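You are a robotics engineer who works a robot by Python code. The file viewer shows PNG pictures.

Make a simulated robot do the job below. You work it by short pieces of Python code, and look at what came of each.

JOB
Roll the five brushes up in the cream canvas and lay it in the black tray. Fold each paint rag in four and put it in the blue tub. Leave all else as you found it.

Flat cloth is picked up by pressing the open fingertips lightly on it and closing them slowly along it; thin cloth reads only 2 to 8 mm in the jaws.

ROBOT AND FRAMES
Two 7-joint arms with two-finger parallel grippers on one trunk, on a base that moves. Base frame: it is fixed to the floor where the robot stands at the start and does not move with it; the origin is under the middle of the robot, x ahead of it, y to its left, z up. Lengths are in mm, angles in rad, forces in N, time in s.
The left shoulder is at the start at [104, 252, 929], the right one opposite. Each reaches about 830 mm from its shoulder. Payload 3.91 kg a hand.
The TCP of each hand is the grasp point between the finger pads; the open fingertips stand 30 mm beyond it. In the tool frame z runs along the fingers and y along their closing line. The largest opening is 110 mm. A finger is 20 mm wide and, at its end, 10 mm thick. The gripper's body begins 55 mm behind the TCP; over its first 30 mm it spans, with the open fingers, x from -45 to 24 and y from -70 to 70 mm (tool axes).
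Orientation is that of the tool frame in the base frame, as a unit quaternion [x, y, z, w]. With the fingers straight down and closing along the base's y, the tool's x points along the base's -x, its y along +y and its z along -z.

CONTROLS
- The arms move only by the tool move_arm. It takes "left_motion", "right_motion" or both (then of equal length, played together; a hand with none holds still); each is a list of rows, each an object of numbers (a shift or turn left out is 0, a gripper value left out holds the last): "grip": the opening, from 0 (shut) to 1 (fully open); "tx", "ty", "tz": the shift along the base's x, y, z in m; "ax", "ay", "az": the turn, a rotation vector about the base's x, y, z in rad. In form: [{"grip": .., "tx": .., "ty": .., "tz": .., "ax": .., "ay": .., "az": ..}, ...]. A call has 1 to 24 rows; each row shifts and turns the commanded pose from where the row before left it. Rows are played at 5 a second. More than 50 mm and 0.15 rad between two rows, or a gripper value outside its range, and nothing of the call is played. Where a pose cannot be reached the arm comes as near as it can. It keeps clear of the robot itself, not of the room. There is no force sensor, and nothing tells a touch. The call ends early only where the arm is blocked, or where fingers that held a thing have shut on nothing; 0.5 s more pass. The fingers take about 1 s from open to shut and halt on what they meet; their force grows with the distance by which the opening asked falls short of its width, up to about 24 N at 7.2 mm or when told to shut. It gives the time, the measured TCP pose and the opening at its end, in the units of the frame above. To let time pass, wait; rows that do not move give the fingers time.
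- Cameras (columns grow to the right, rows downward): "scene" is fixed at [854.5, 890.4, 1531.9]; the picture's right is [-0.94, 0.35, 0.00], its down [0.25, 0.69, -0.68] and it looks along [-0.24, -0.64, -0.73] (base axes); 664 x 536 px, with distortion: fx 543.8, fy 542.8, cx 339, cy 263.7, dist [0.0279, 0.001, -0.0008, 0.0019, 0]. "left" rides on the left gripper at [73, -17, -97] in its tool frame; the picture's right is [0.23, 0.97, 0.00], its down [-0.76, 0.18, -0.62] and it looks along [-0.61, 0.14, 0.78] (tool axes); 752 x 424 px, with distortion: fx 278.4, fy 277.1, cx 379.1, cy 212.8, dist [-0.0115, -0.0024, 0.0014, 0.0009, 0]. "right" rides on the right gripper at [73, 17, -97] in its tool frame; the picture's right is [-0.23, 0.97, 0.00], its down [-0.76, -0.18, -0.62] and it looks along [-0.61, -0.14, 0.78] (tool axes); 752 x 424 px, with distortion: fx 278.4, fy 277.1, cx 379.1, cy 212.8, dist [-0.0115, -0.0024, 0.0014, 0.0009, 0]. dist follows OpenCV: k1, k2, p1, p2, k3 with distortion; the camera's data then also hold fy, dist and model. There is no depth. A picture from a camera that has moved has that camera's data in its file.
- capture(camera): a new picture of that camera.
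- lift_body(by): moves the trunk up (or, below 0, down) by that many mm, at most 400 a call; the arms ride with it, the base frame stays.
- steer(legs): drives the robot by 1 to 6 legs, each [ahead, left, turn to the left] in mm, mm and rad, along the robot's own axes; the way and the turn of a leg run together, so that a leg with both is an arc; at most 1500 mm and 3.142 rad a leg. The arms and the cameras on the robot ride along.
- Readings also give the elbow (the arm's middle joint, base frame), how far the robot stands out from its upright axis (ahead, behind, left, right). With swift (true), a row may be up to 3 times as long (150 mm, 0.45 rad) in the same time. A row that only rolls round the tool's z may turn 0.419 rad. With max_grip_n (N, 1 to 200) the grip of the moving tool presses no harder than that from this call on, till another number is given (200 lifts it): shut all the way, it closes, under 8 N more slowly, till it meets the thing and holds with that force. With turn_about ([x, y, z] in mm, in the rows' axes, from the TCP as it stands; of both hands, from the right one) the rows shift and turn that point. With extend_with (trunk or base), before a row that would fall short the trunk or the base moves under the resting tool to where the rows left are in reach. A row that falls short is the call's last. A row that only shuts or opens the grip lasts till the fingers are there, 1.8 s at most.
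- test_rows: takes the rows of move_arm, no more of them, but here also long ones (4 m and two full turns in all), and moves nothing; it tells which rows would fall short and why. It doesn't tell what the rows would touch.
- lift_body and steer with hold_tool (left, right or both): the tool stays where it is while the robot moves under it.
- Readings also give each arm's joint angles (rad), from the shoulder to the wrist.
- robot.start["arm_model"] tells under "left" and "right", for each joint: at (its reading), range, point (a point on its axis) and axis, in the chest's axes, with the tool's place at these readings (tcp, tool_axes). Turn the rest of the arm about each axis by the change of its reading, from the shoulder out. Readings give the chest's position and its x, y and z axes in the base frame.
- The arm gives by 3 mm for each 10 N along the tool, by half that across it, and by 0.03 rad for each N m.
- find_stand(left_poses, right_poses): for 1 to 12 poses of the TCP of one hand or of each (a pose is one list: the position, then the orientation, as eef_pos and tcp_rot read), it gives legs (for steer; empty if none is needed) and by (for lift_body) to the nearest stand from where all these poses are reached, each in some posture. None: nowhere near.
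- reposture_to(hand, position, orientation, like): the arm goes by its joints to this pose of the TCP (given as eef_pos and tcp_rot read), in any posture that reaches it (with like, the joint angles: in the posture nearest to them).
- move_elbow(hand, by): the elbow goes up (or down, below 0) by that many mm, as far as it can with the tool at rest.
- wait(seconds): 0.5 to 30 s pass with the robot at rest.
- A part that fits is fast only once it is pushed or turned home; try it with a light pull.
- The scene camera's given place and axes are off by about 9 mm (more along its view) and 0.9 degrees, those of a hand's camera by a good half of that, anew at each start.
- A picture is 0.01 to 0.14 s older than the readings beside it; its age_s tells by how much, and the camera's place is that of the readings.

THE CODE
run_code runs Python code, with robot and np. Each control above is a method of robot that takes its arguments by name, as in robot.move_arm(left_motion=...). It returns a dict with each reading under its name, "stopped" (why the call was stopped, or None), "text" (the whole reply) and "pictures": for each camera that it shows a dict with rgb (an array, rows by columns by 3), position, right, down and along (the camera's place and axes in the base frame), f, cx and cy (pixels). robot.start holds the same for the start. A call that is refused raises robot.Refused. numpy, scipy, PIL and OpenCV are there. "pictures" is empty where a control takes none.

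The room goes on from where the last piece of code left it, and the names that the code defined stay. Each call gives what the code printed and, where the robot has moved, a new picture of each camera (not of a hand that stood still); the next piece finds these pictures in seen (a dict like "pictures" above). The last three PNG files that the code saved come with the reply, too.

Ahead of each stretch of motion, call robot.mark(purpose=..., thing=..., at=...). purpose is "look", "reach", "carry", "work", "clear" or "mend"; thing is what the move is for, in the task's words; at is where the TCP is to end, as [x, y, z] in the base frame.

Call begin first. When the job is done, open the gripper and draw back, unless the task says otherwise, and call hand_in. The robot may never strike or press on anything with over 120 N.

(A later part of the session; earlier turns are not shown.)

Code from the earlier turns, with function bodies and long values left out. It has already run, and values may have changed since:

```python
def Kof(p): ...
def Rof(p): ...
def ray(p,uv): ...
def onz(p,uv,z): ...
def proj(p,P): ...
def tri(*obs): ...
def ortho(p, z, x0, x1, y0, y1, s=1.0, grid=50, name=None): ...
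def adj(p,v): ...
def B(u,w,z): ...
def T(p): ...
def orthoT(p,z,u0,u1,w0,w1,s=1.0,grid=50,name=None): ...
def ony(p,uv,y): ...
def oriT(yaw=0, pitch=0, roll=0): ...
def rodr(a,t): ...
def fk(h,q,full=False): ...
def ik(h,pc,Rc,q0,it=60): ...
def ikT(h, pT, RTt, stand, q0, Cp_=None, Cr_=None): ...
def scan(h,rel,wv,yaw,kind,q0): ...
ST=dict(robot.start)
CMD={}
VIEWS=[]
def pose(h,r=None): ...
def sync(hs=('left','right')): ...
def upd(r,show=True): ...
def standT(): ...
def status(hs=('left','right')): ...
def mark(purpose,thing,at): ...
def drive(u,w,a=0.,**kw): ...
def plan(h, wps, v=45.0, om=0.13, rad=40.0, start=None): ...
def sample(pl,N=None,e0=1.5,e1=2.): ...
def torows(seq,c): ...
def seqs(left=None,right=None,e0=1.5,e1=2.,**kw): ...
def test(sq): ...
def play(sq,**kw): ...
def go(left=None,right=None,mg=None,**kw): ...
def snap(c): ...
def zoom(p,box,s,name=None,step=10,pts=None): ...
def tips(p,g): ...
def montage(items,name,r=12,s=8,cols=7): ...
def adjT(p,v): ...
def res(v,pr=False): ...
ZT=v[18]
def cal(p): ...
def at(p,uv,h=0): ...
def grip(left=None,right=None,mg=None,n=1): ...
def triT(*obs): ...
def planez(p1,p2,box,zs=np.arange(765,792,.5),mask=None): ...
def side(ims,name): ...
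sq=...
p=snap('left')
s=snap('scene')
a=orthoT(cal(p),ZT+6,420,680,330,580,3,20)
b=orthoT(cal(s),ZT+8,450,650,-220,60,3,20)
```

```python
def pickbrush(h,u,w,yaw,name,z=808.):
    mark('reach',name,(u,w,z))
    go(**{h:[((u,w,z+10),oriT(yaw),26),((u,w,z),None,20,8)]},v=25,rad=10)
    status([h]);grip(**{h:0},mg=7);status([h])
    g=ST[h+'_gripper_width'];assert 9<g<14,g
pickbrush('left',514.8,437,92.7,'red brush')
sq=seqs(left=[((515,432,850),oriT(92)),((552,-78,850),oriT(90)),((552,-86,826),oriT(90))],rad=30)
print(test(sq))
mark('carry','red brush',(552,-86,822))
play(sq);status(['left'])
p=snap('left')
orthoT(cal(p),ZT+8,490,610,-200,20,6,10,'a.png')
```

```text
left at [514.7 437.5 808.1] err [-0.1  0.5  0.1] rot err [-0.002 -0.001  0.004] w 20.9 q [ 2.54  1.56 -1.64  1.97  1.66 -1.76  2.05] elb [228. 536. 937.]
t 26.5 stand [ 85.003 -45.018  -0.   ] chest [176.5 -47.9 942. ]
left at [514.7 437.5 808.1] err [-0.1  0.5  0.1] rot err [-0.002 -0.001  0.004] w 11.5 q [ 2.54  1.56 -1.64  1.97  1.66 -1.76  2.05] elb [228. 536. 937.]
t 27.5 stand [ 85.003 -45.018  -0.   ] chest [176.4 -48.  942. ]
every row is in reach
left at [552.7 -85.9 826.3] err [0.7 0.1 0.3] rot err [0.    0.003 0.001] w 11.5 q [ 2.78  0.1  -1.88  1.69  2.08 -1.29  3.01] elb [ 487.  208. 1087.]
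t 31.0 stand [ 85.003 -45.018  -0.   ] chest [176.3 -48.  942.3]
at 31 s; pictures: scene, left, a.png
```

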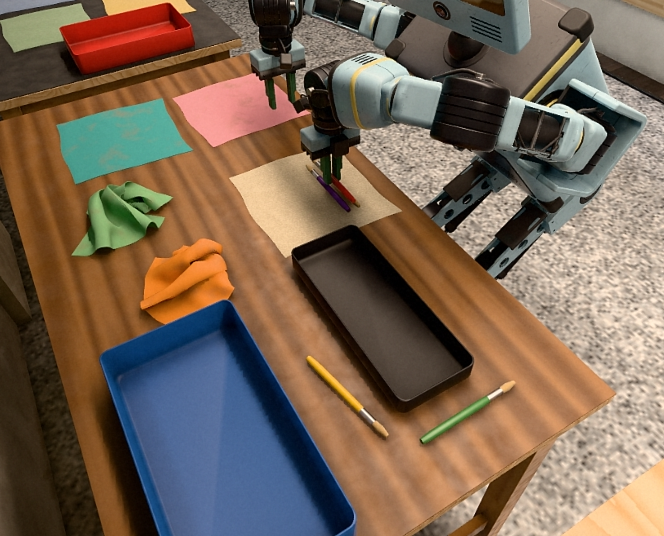

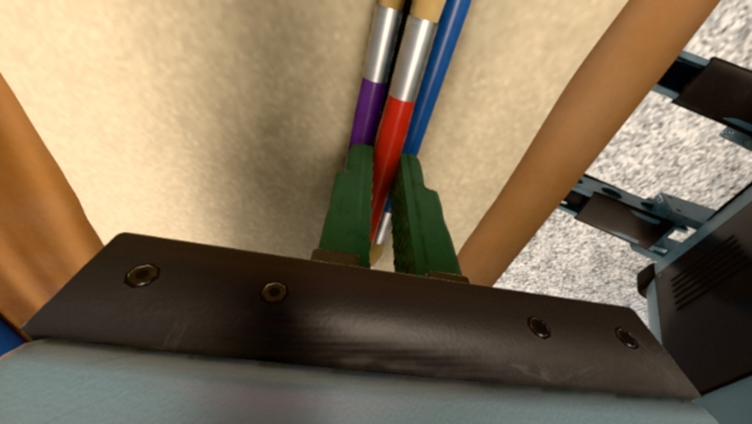

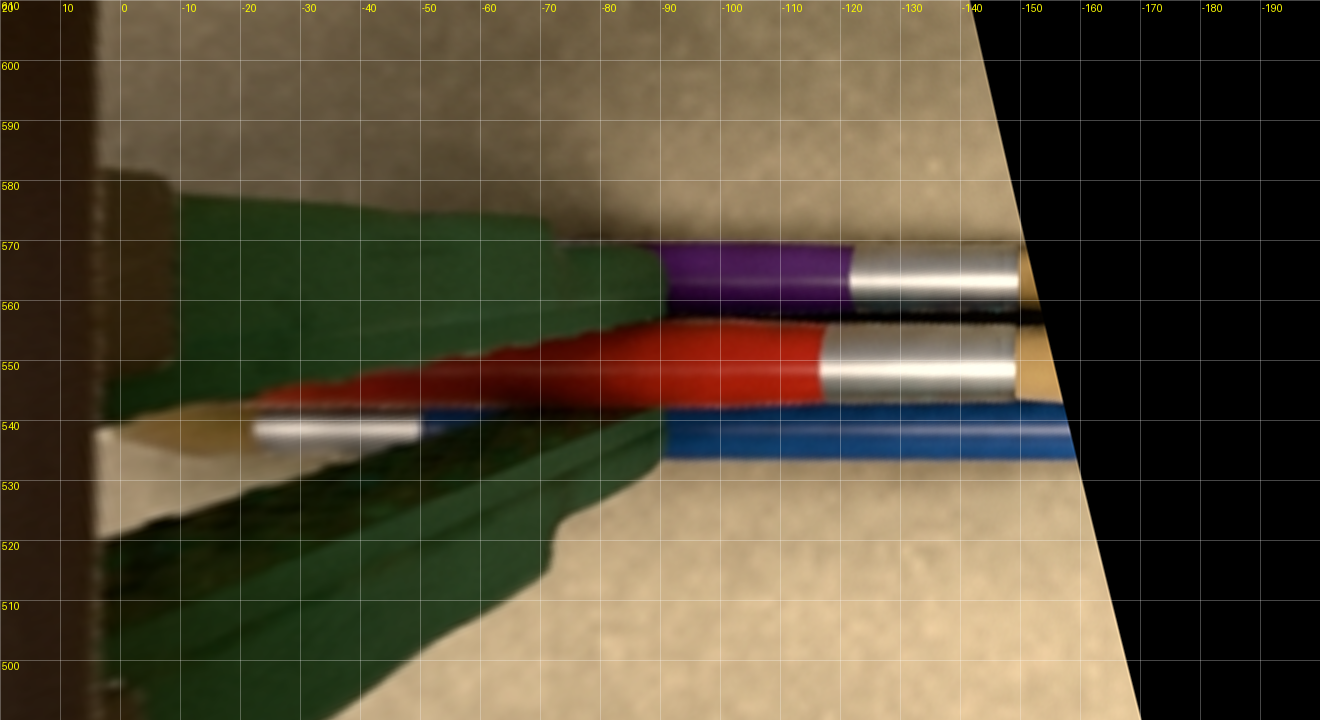

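```python
go(left=[((550.9,-86,822),None,None,8)]);status(['left'])
mark('clear','red brush',(551,-86,850))
CMD['left'][2]=11.5
grip(left=16,n=1)
sq=seqs(left=[((551,-86,832),None,16,15),((555,-75,875),oriT(88),20),((648,473,875),oriT(1),32),((648,473,835),None,32)],rad=30)
print(test(sq))
mark('reach','green brush',(648,473,835))
play(sq);status(['left'])
p=snap('left');s=snap('scene')
a=orthoT(cal(p),ZT+6,560,860,300,560,2.5,20);b=orthoT(cal(s),ZT+8,450,650,-220,60,3,20);side([a,b],'a.png')
```

```text
left at [552.2 -85.7 822.5] err [1.3 0.3 0.5] rot err [-0.001  0.002  0.001] w 11.5 q [ 2.77  0.1  -1.88  1.7   2.07 -1.28  3.02] elb [ 488.  208. 1085.]
t 31.7 stand [ 85.003 -45.018  -0.   ] chest [176.3 -48.  942.3]
every row is in reach
left at [649.1 473.5 835.1] err [1.1 0.5 0.1] rot err [ 0.002 -0.     0.002] w 30.9 q [ 2.52  1.17 -1.64  1.34  1.63 -1.75  0.2 ] elb [347. 498. 968.]
t 36.1 stand [ 85.003 -45.018  -0.   ] chest [176.3 -48.  942.6]
at 36 s; pictures: scene, left, a.png
```

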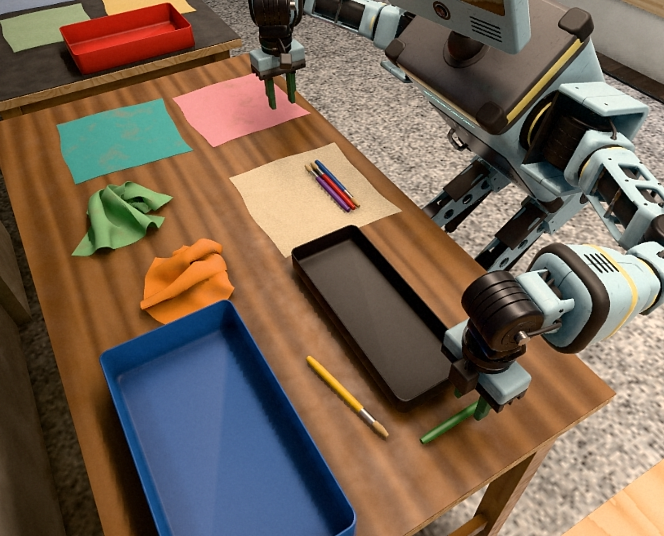

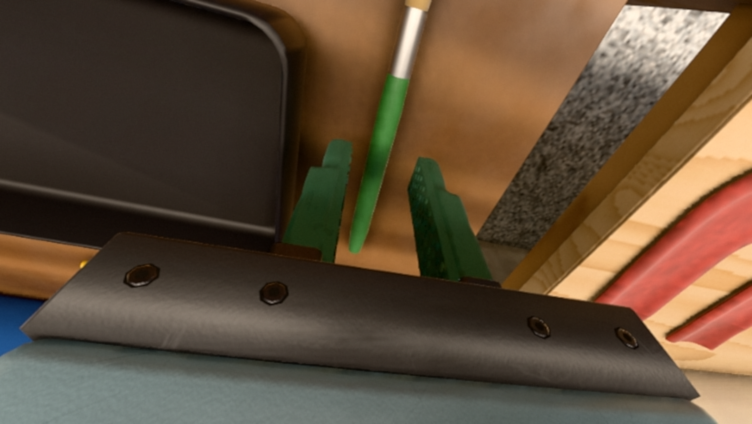

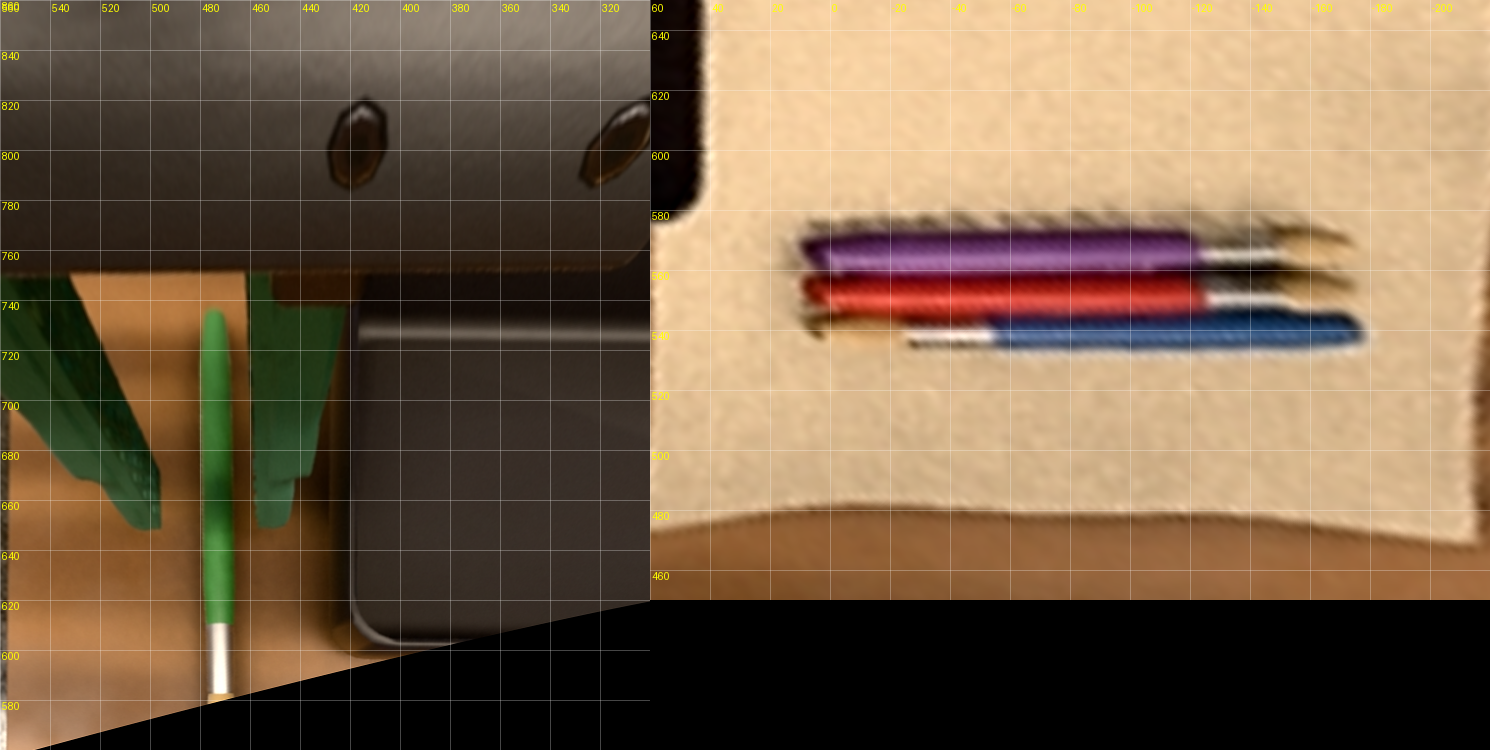

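```python
pickbrush('left',645.5,472.6,0.9,'green brush')
sq=seqs(left=[((645,470,872),oriT(-4)),((558,-75,872),oriT(-88)),((558,-86,830),oriT(-90))],rad=35)
print(test(sq))
mark('carry','green brush',(558,-86,822))
play(sq);status(['left'])
p=snap('left')
orthoT(cal(p),ZT+8,490,610,-200,20,6,10,'a.png')
```

```text
left at [646.9 472.8 808.1] err [1.4 0.2 0.1] rot err [ 0.004 -0.     0.001] w 21.8 q [ 2.48  1.19 -1.68  1.38  1.63 -1.69  0.21] elb [342. 501. 962.]
t 37.1 stand [ 85.003 -45.018  -0.   ] chest [175.8 -47.9 944.1]
left at [646.8 472.6 808.2] err [1.3 0.  0.2] rot err [ 0.004 -0.     0.001] w 11.8 q [ 2.48  1.19 -1.67  1.38  1.63 -1.69  0.21] elb [342. 501. 961.]
t 38.3 stand [ 85.003 -45.018  -0.   ] chest [175.7 -47.9 944.1]
every row is in reach
left at [558.3 -86.2 830.2] err [ 0.3 -0.2  0.2] rot err [ 0.002 -0.006 -0.003] w 11.8 q [ 2.48  0.14 -1.54  1.67  1.78 -1.61 -0.04] elb [ 518.  219. 1003.]
t 42.2 stand [ 85.003 -45.018  -0.   ] chest [176.3 -48.  943. ]
at 42 s; pictures: scene, left, a.png
```

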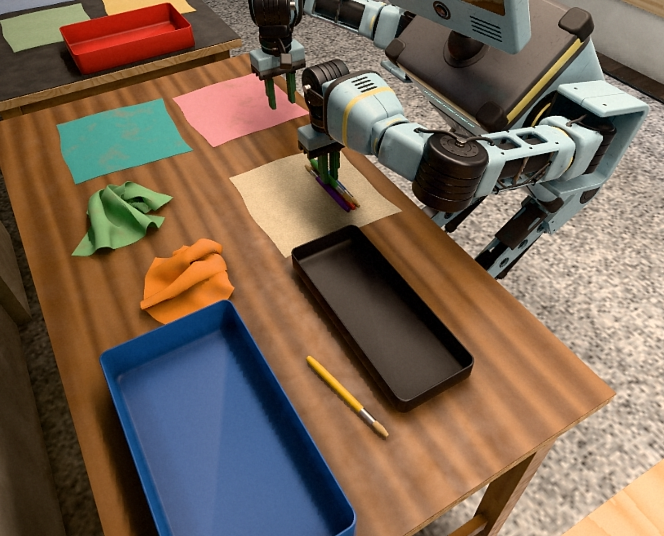

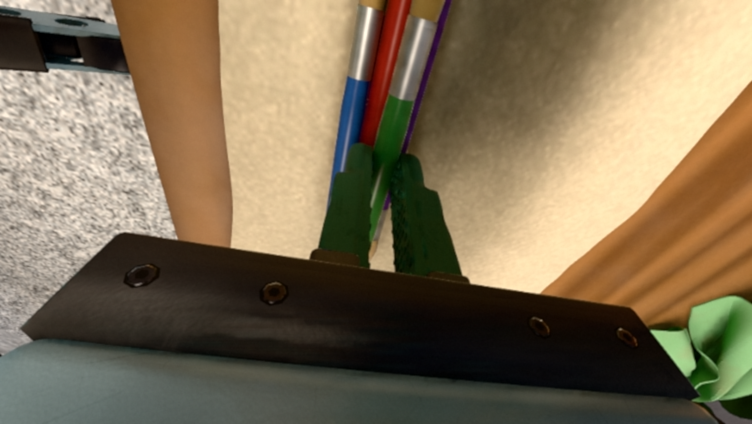

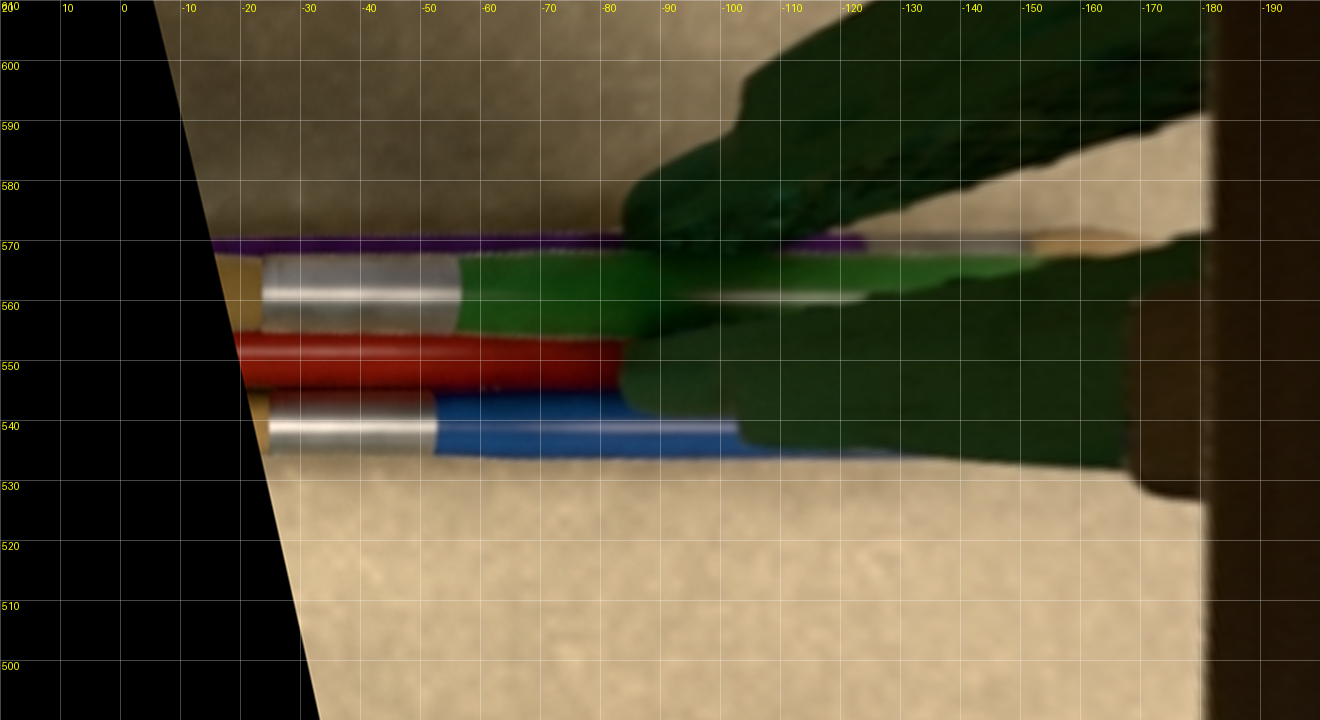

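```python
go(left=[((558.2,-86,822),None,None,6)]);status(['left'])
E=at(VIEWS[0],(308.3,358),6);F=at(VIEWS[0],(361.8,409.3),6);d=(E-F)/np.linalg.norm(E-F);C=F+35*d;yw=np.degrees(np.arctan2(d[1],d[0]));print(E,F,C,yw)
mark('clear','green brush',(558,-86,850))
CMD['left'][2]=11.5
grip(left=16,n=1)
sq=seqs(left=[((558,-86,834),None,16,15),((565,-70,885),oriT(-89),20),((C[0],C[1],885),oriT(yw),32),((C[0],C[1],835),None,32)],rad=30)
print(test(sq))
mark('reach','yellow brush',(C[0],C[1],835))
play(sq);status(['left'])
p=snap('left');s=snap('scene')
a=orthoT(cal(p),ZT+6,680,920,230,480,3,20);b=orthoT(cal(s),ZT+14,450,650,-220,60,3,20);side([a,b],'a.png')
```

```text
left at [558.5 -86.2 822.2] err [ 0.3 -0.2  0.2] rot err [-0.001 -0.006 -0.   ] w 11.8 q [ 2.48  0.14 -1.57  1.67  1.78 -1.58 -0.03] elb [ 518.  219. 1002.]
t 43.3 stand [ 85.003 -45.018  -0.   ] chest [176.5 -47.8 941.6]
[804.6 272.5 783.4] [779.5 392.5 783.4] [786.666 358.241 783.4  ] -78.18595833412367
every row is in reach
left at [786.2 359.4 834.8] err [-0.5  1.1 -0.2] rot err [0.001 0.001 0.002] w 30.4 q [ 2.43  0.59 -1.6   0.71  1.61 -1.72 -1.24] elb [481. 365. 977.]
t 47.5 stand [ 85.003 -45.018  -0.   ] chest [176.4 -47.8 941.8]
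at 48 s; pictures: scene, left, a.png
```

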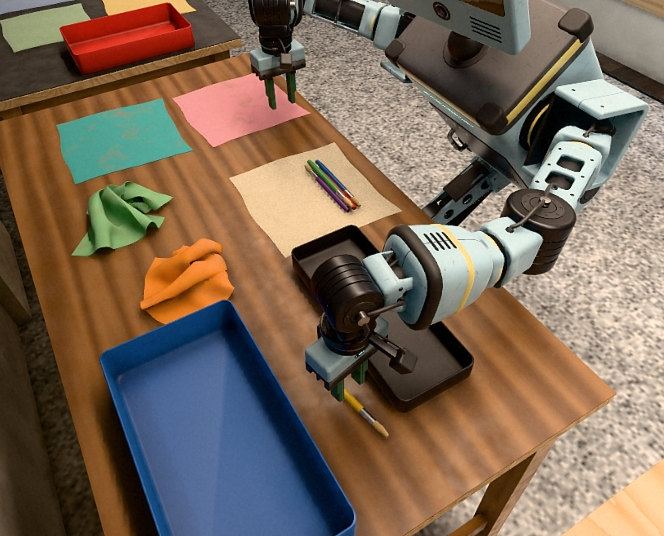

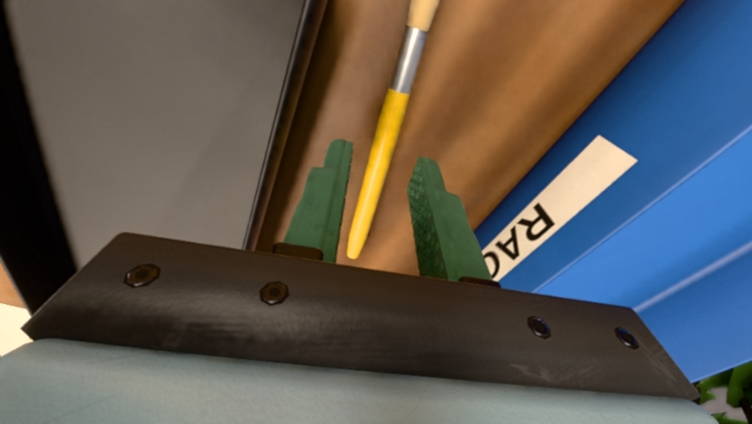

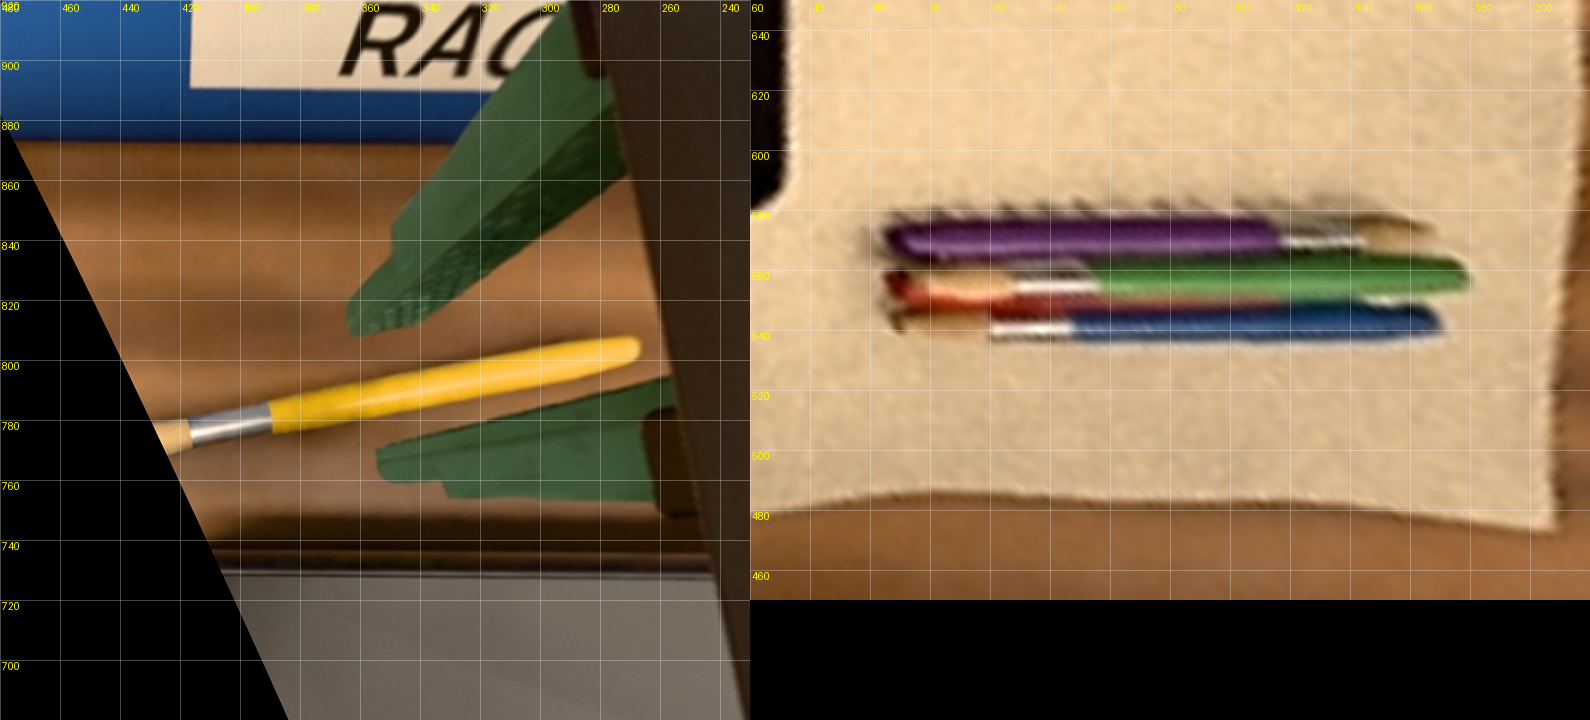

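```python
pickbrush('left',787.8,354.3,-79.4,'yellow brush')
sq=seqs(left=[((785,350,875),oriT(-80)),((545,-75,875),oriT(-90)),((545,-86,838),oriT(-90))],rad=35)
print(test(sq))
mark('carry','yellow brush',(545,-86,832))
play(sq);status(['left'])
p=snap('left')
orthoT(cal(p),ZT+14,490,610,-200,20,6,10,'a.png')
```

```text
left at [787.8 354.  808.3] err [ 0.  -0.3  0.3] rot err [0.001 0.001 0.003] w 21.4 q [ 2.38  0.61 -1.59  0.75  1.6  -1.68 -1.24] elb [482. 368. 964.]
t 48.7 stand [ 85.003 -45.018  -0.   ] chest [176.4 -47.8 941.8]
left at [787.9 353.9 808.3] err [ 0.1 -0.4  0.3] rot err [0.004 0.001 0.003] w 11.6 q [ 2.38  0.61 -1.59  0.75  1.6  -1.68 -1.24] elb [482. 368. 964.]
t 49.9 stand [ 85.003 -45.018  -0.   ] chest [176.5 -47.9 941.8]
every row is in reach
left at [545.  -86.4 838.3] err [ 0.  -0.4  0.3] rot err [-0.    -0.003  0.005] w 11.5 q [ 2.51  0.14 -1.54  1.7   1.82 -1.6   0.01] elb [ 516.  221. 1011.]
t 53.4 stand [ 85.003 -45.018  -0.   ] chest [176.5 -47.8 941.3]
at 53 s; pictures: scene, left, a.png
```

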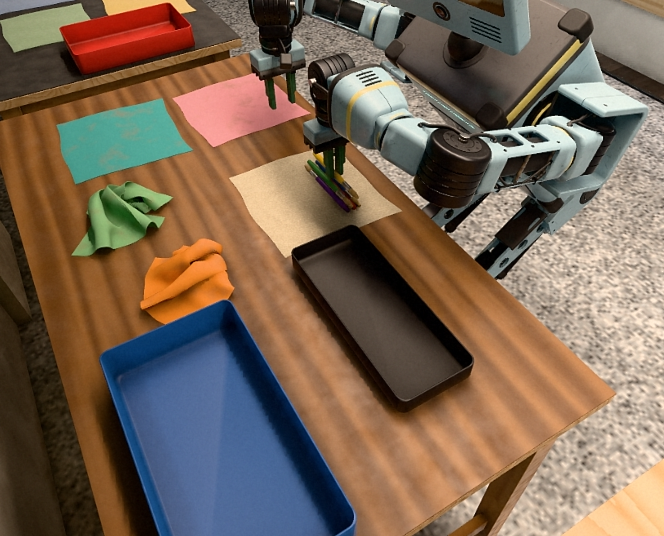

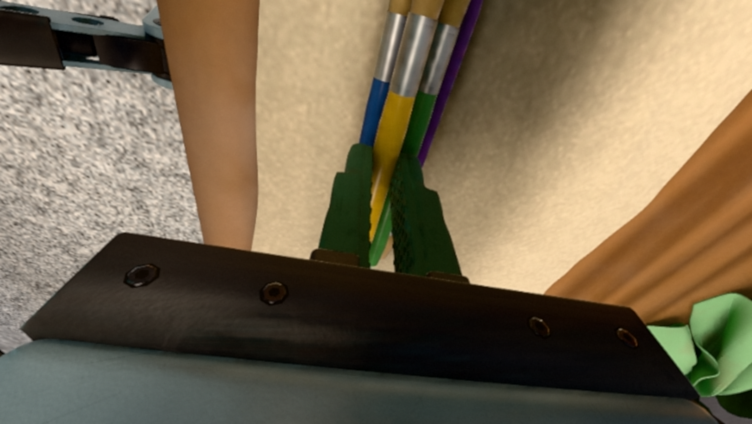

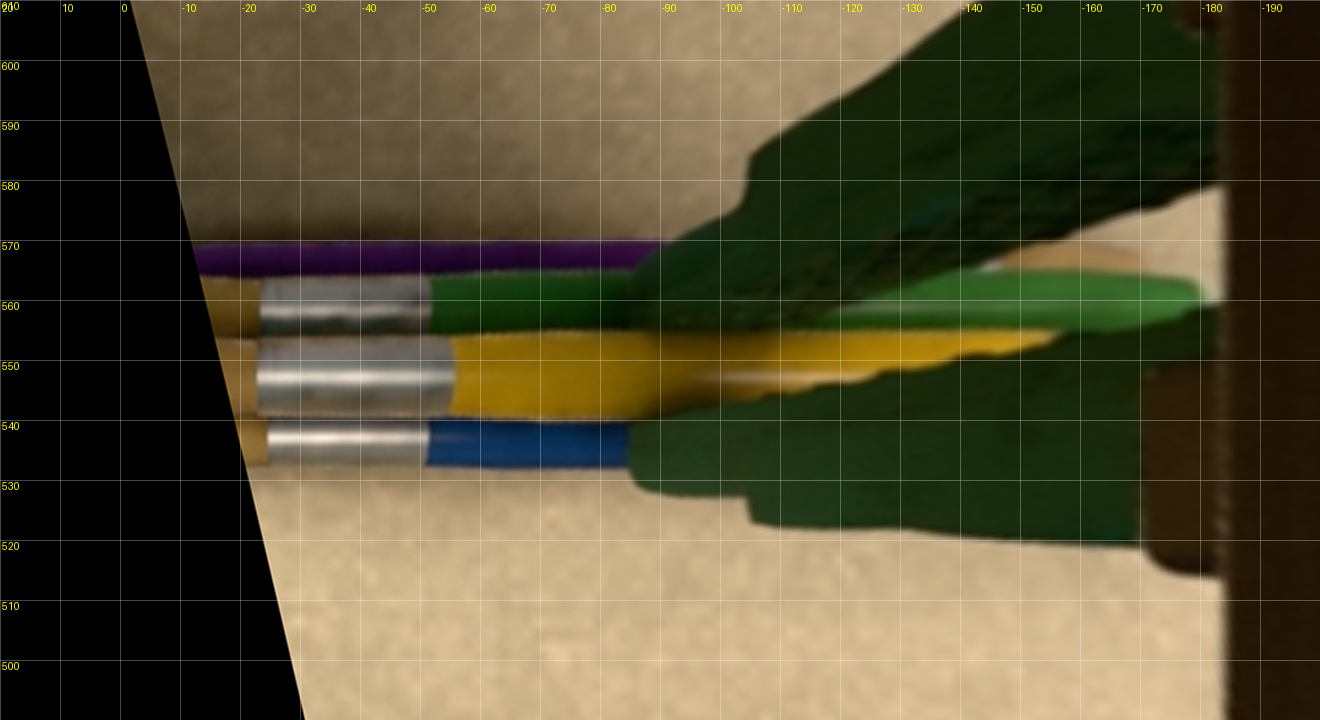

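```python
go(left=[((545.2,-86,832),None,None,6)]);status(['left'])
mark('clear','yellow brush',(545,-86,850))
CMD['left'][2]=11.5
grip(left=16,n=1)
sq=seqs(left=[((545,-86,843),None,16,15),((535,-70,858),None,20),((488,19,850),None,28),((488,19,830),None,28)],right=[((530,-320,875),),((482,-191,860),None,28),((482,-191,830),None,28)],rad=25,v=30)
print(test(sq))
mark('reach','cream canvas',(488,19,830))
play(sq);status()
p=snap('left');q=snap('right');s=snap('scene')
a=orthoT(cal(p),ZT+2,420,620,-120,80,4,10);b=orthoT(cal(q),ZT+2,420,620,-280,-80,4,10);side([a,b],'a.png')
zoom(s,(270,120,420,240),8,'b.png',step=0)
```

```text
left at [546.  -86.9 832.5] err [ 0.8 -0.9  0.5] rot err [0.    0.    0.005] w 11.5 q [ 2.5   0.14 -1.55  1.7   1.81 -1.6   0.01] elb [ 517.  221. 1007.]
t 54.1 stand [ 85.003 -45.018  -0.   ] chest [176.6 -47.8 941.3]
every row is in reach
left at [488.7  18.7 829.7] err [ 0.7 -0.3 -0.3] rot err [ 0.002  0.004 -0.   ] w 28.4 q [ 2.5   0.47 -1.52  2.14  1.84 -1.59  0.11] elb [ 493.  327. 1005.]
right at [ 481.2 -190.8  830.4] err [-0.8  0.2  0.4] rot err [-0.002 -0.001  0.002] w 28.1 q [ 2.49  0.72 -1.49  2.28 -1.29  1.63  0.  ] elb [ 453. -497.  994.]
t 56.9 stand [ 85.003 -45.018  -0.   ] chest [176.3 -48.  942.2]
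at 57 s; pictures: scene, right, left, a.png, b.png
```

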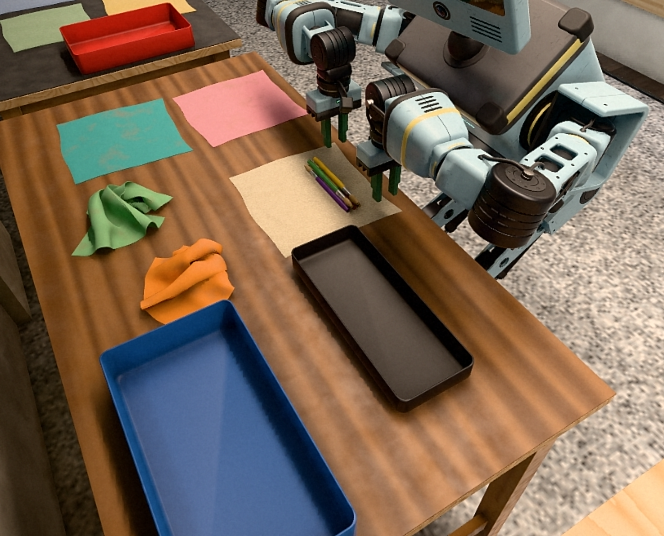

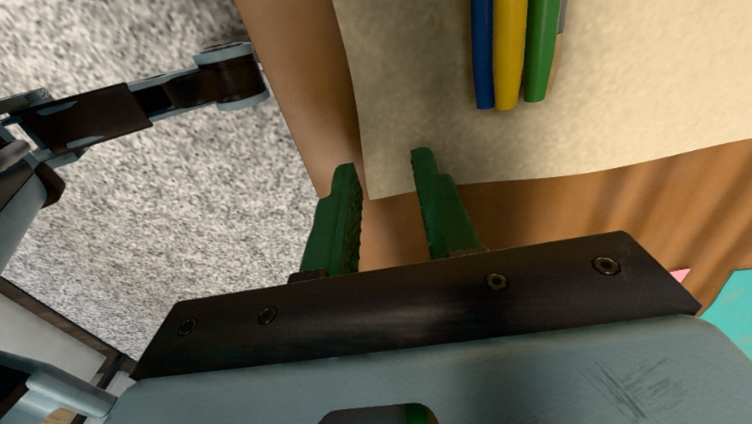

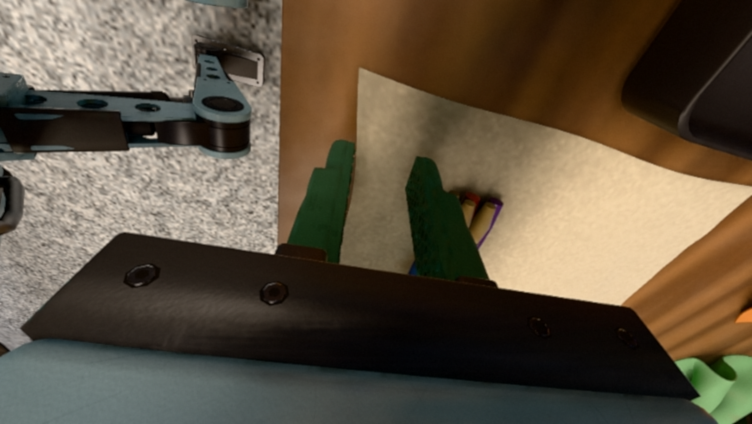

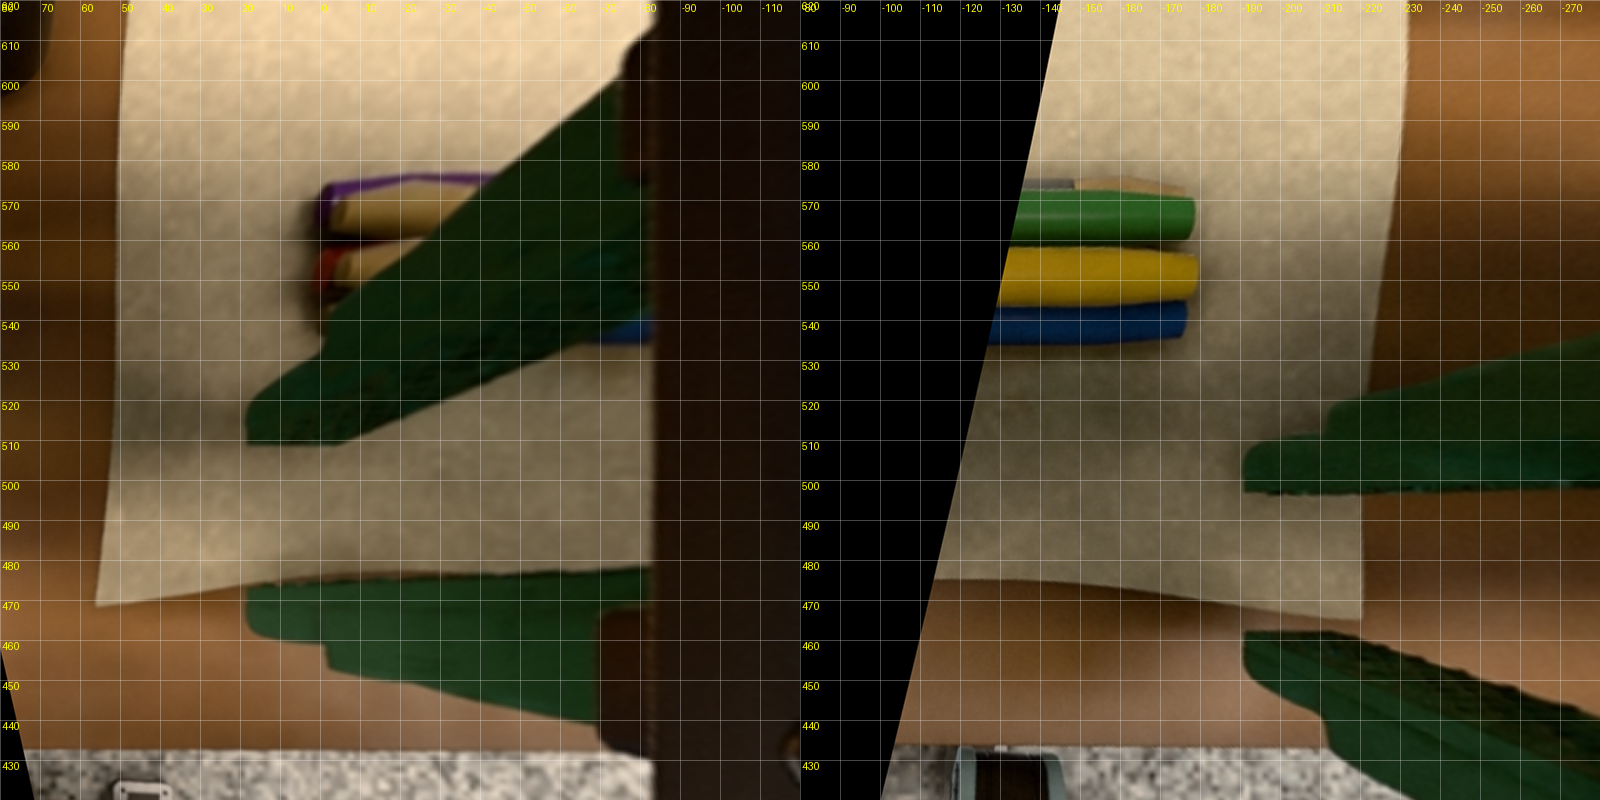

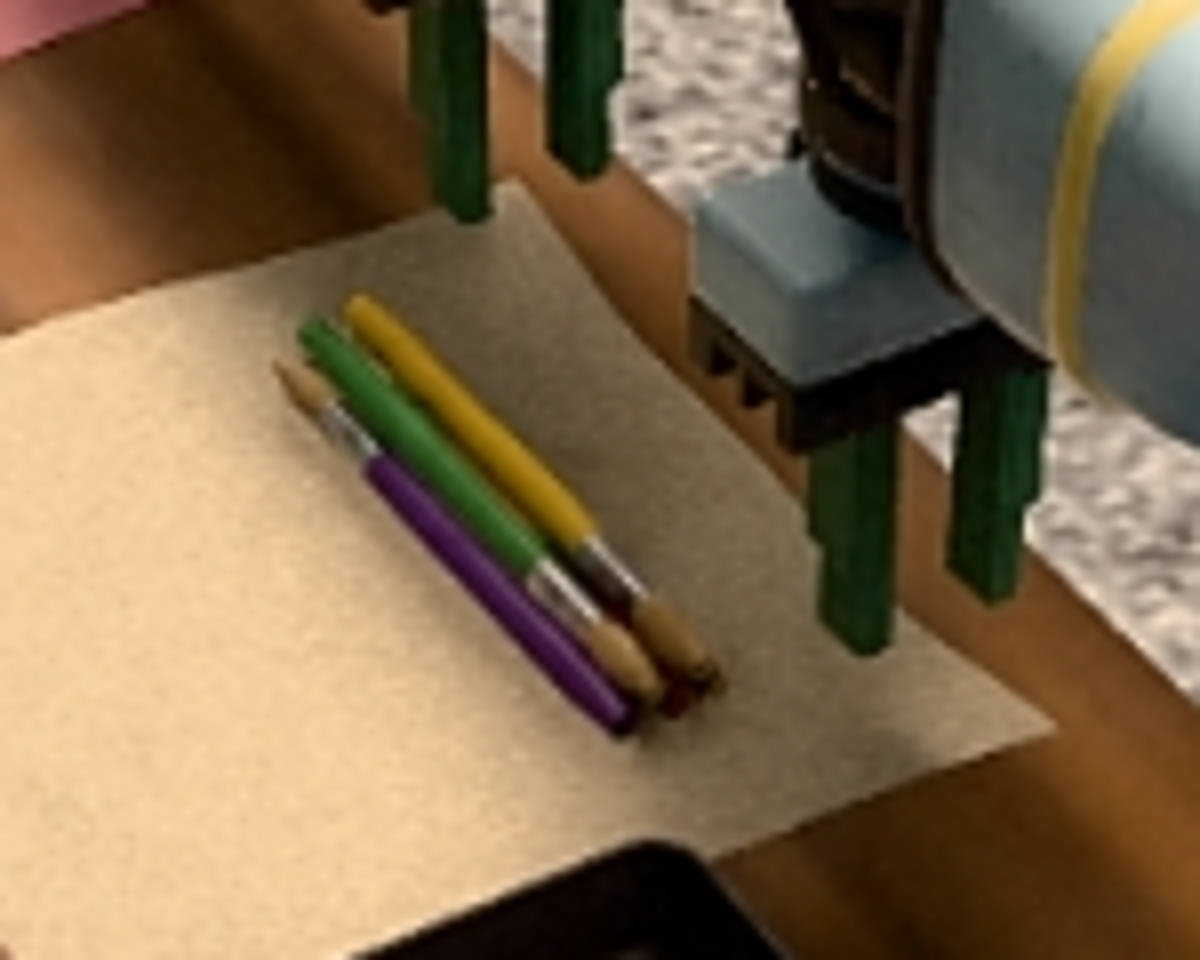

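```python
mark('reach','cream canvas',(492,19,807))
go(left=[((492,19,816),None,28),((492,19,807.5),None,28,6)],right=[((486,-191,816),None,28),((486,-191,807),None,28,6)],v=15,rad=5);status()
def pinch(shift,n=5,mg=200):
    # shift: hand -> shift of the TCP during the closing
    sq={h:[[CMD[h][0]+np.array(d)*(i+1)/n,CMD[h][1],CMD[h][2]*(1-(i+1)/n)] for i in range(n)] for h,d in shift.items()}
    for h in sq: sq[h].append(sq[h][-1])
    return play(sq,max_grip_n=mg)
mark('work','cream canvas',(503,19,807))
pinch({'left':(11,0,0),'right':(11,0,0)});status()
p=snap('left');q=snap('right');s=snap('scene')
side([zoom(p,(290,60,490,270),4,step=0),zoom(q,(290,60,490,270),4,step=0)],'a.png')
zoom(s,(270,120,420,240),8,'b.png',step=0)
```

```text
left at [492.5  18.7 808.9] err [ 0.5 -0.3  1.4] rot err [ 0.002  0.001 -0.   ] w 28.4 q [ 2.46  0.47 -1.55  2.14  1.79 -1.57  0.11] elb [497. 327. 992.]
right at [ 485.8 -190.8  808.2] err [-0.2  0.2  1.2] rot err [-0.    -0.003  0.005] w 28.1 q [ 2.44  0.72 -1.52  2.28 -1.36  1.61 -0.  ] elb [ 455. -497.  980.]
t 58.2 stand [ 85.003 -45.018  -0.   ] chest [176.1 -47.9 942.3]
left at [503.1  19.  808.6] err [0.1 0.  1.1] rot err [-0.005  0.003  0.002] w 0.0 q [ 2.46  0.48 -1.55  2.11  1.78 -1.57  0.08] elb [497. 328. 990.]
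right at [ 496.8 -191.5  808.6] err [-0.2 -0.5  1.6] rot err [0.    0.    0.002] w 2.1 q [ 2.44  0.72 -1.52  2.25 -1.36  1.61 -0.04] elb [ 457. -497.  979.]
t 59.6 stand [ 85.003 -45.018  -0.   ] chest [176.1 -48.  942.2]
at 60 s; pictures: scene, right, left, a.png, b.png
```

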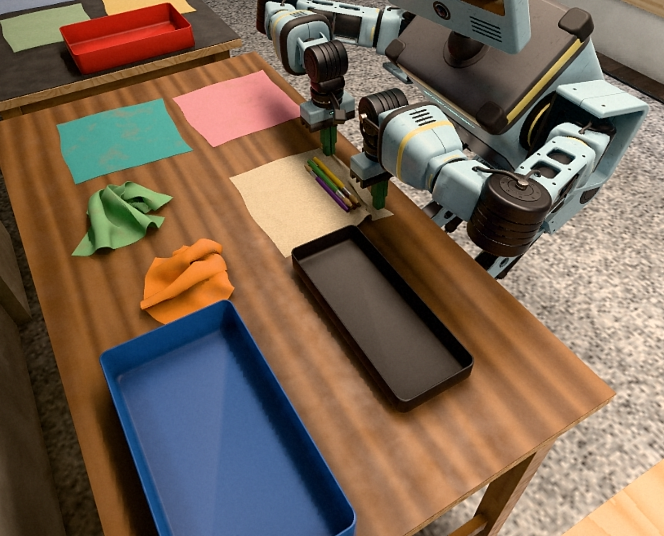

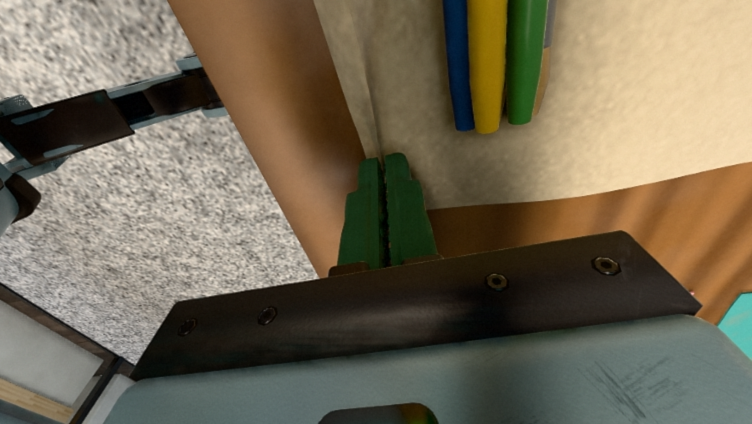

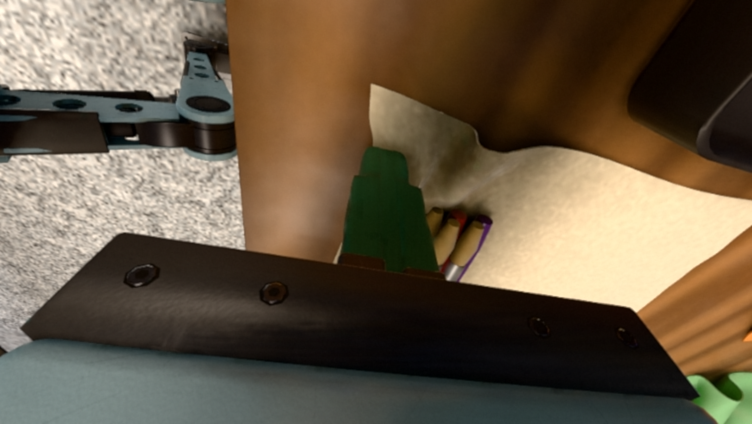

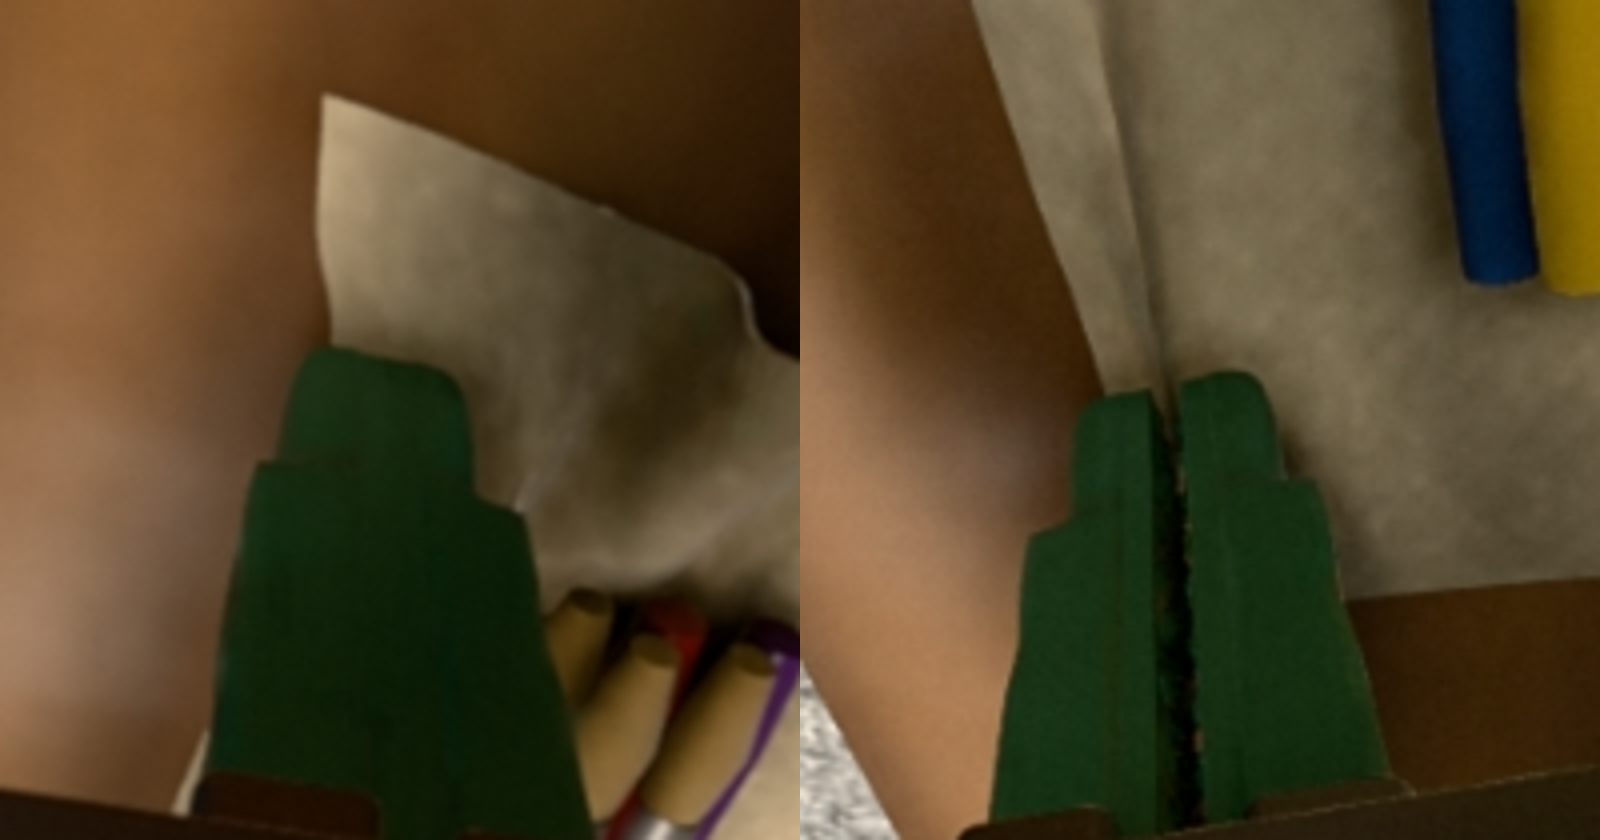

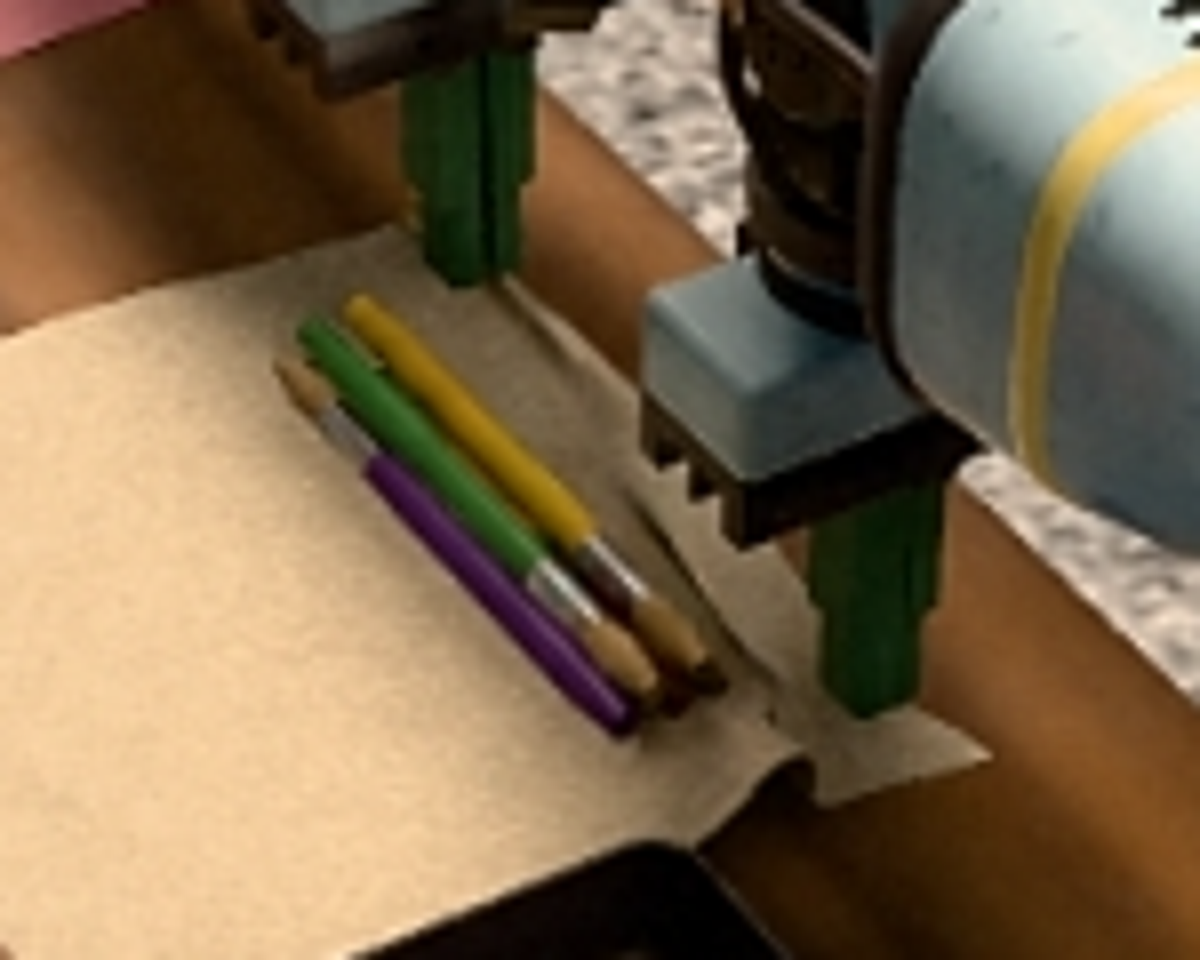

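```python
mark('mend','cream canvas',(503,19,806))
p0=CMD['left'][0].copy();R=CMD['left'][1]
play({'left':[[p0+np.array([-11,0,0])*(i+1)/4,R,30*(i+1)/4] for i in range(4)]});status(['left'])
p=snap('left');zoom(p,(290,40,540,270),4,'a.png',step=0)
```

```text
left at [492.9  18.3 808.8] err [ 0.9 -0.7  1.3] rot err [-0.    -0.003  0.002] w 29.5 q [ 2.46  0.47 -1.54  2.14  1.78 -1.57  0.11] elb [497. 327. 991.]
t 60.7 stand [ 85.003 -45.018  -0.   ] chest [176.2 -47.9 942.2]
at 61 s; pictures: scene, left, a.png
```

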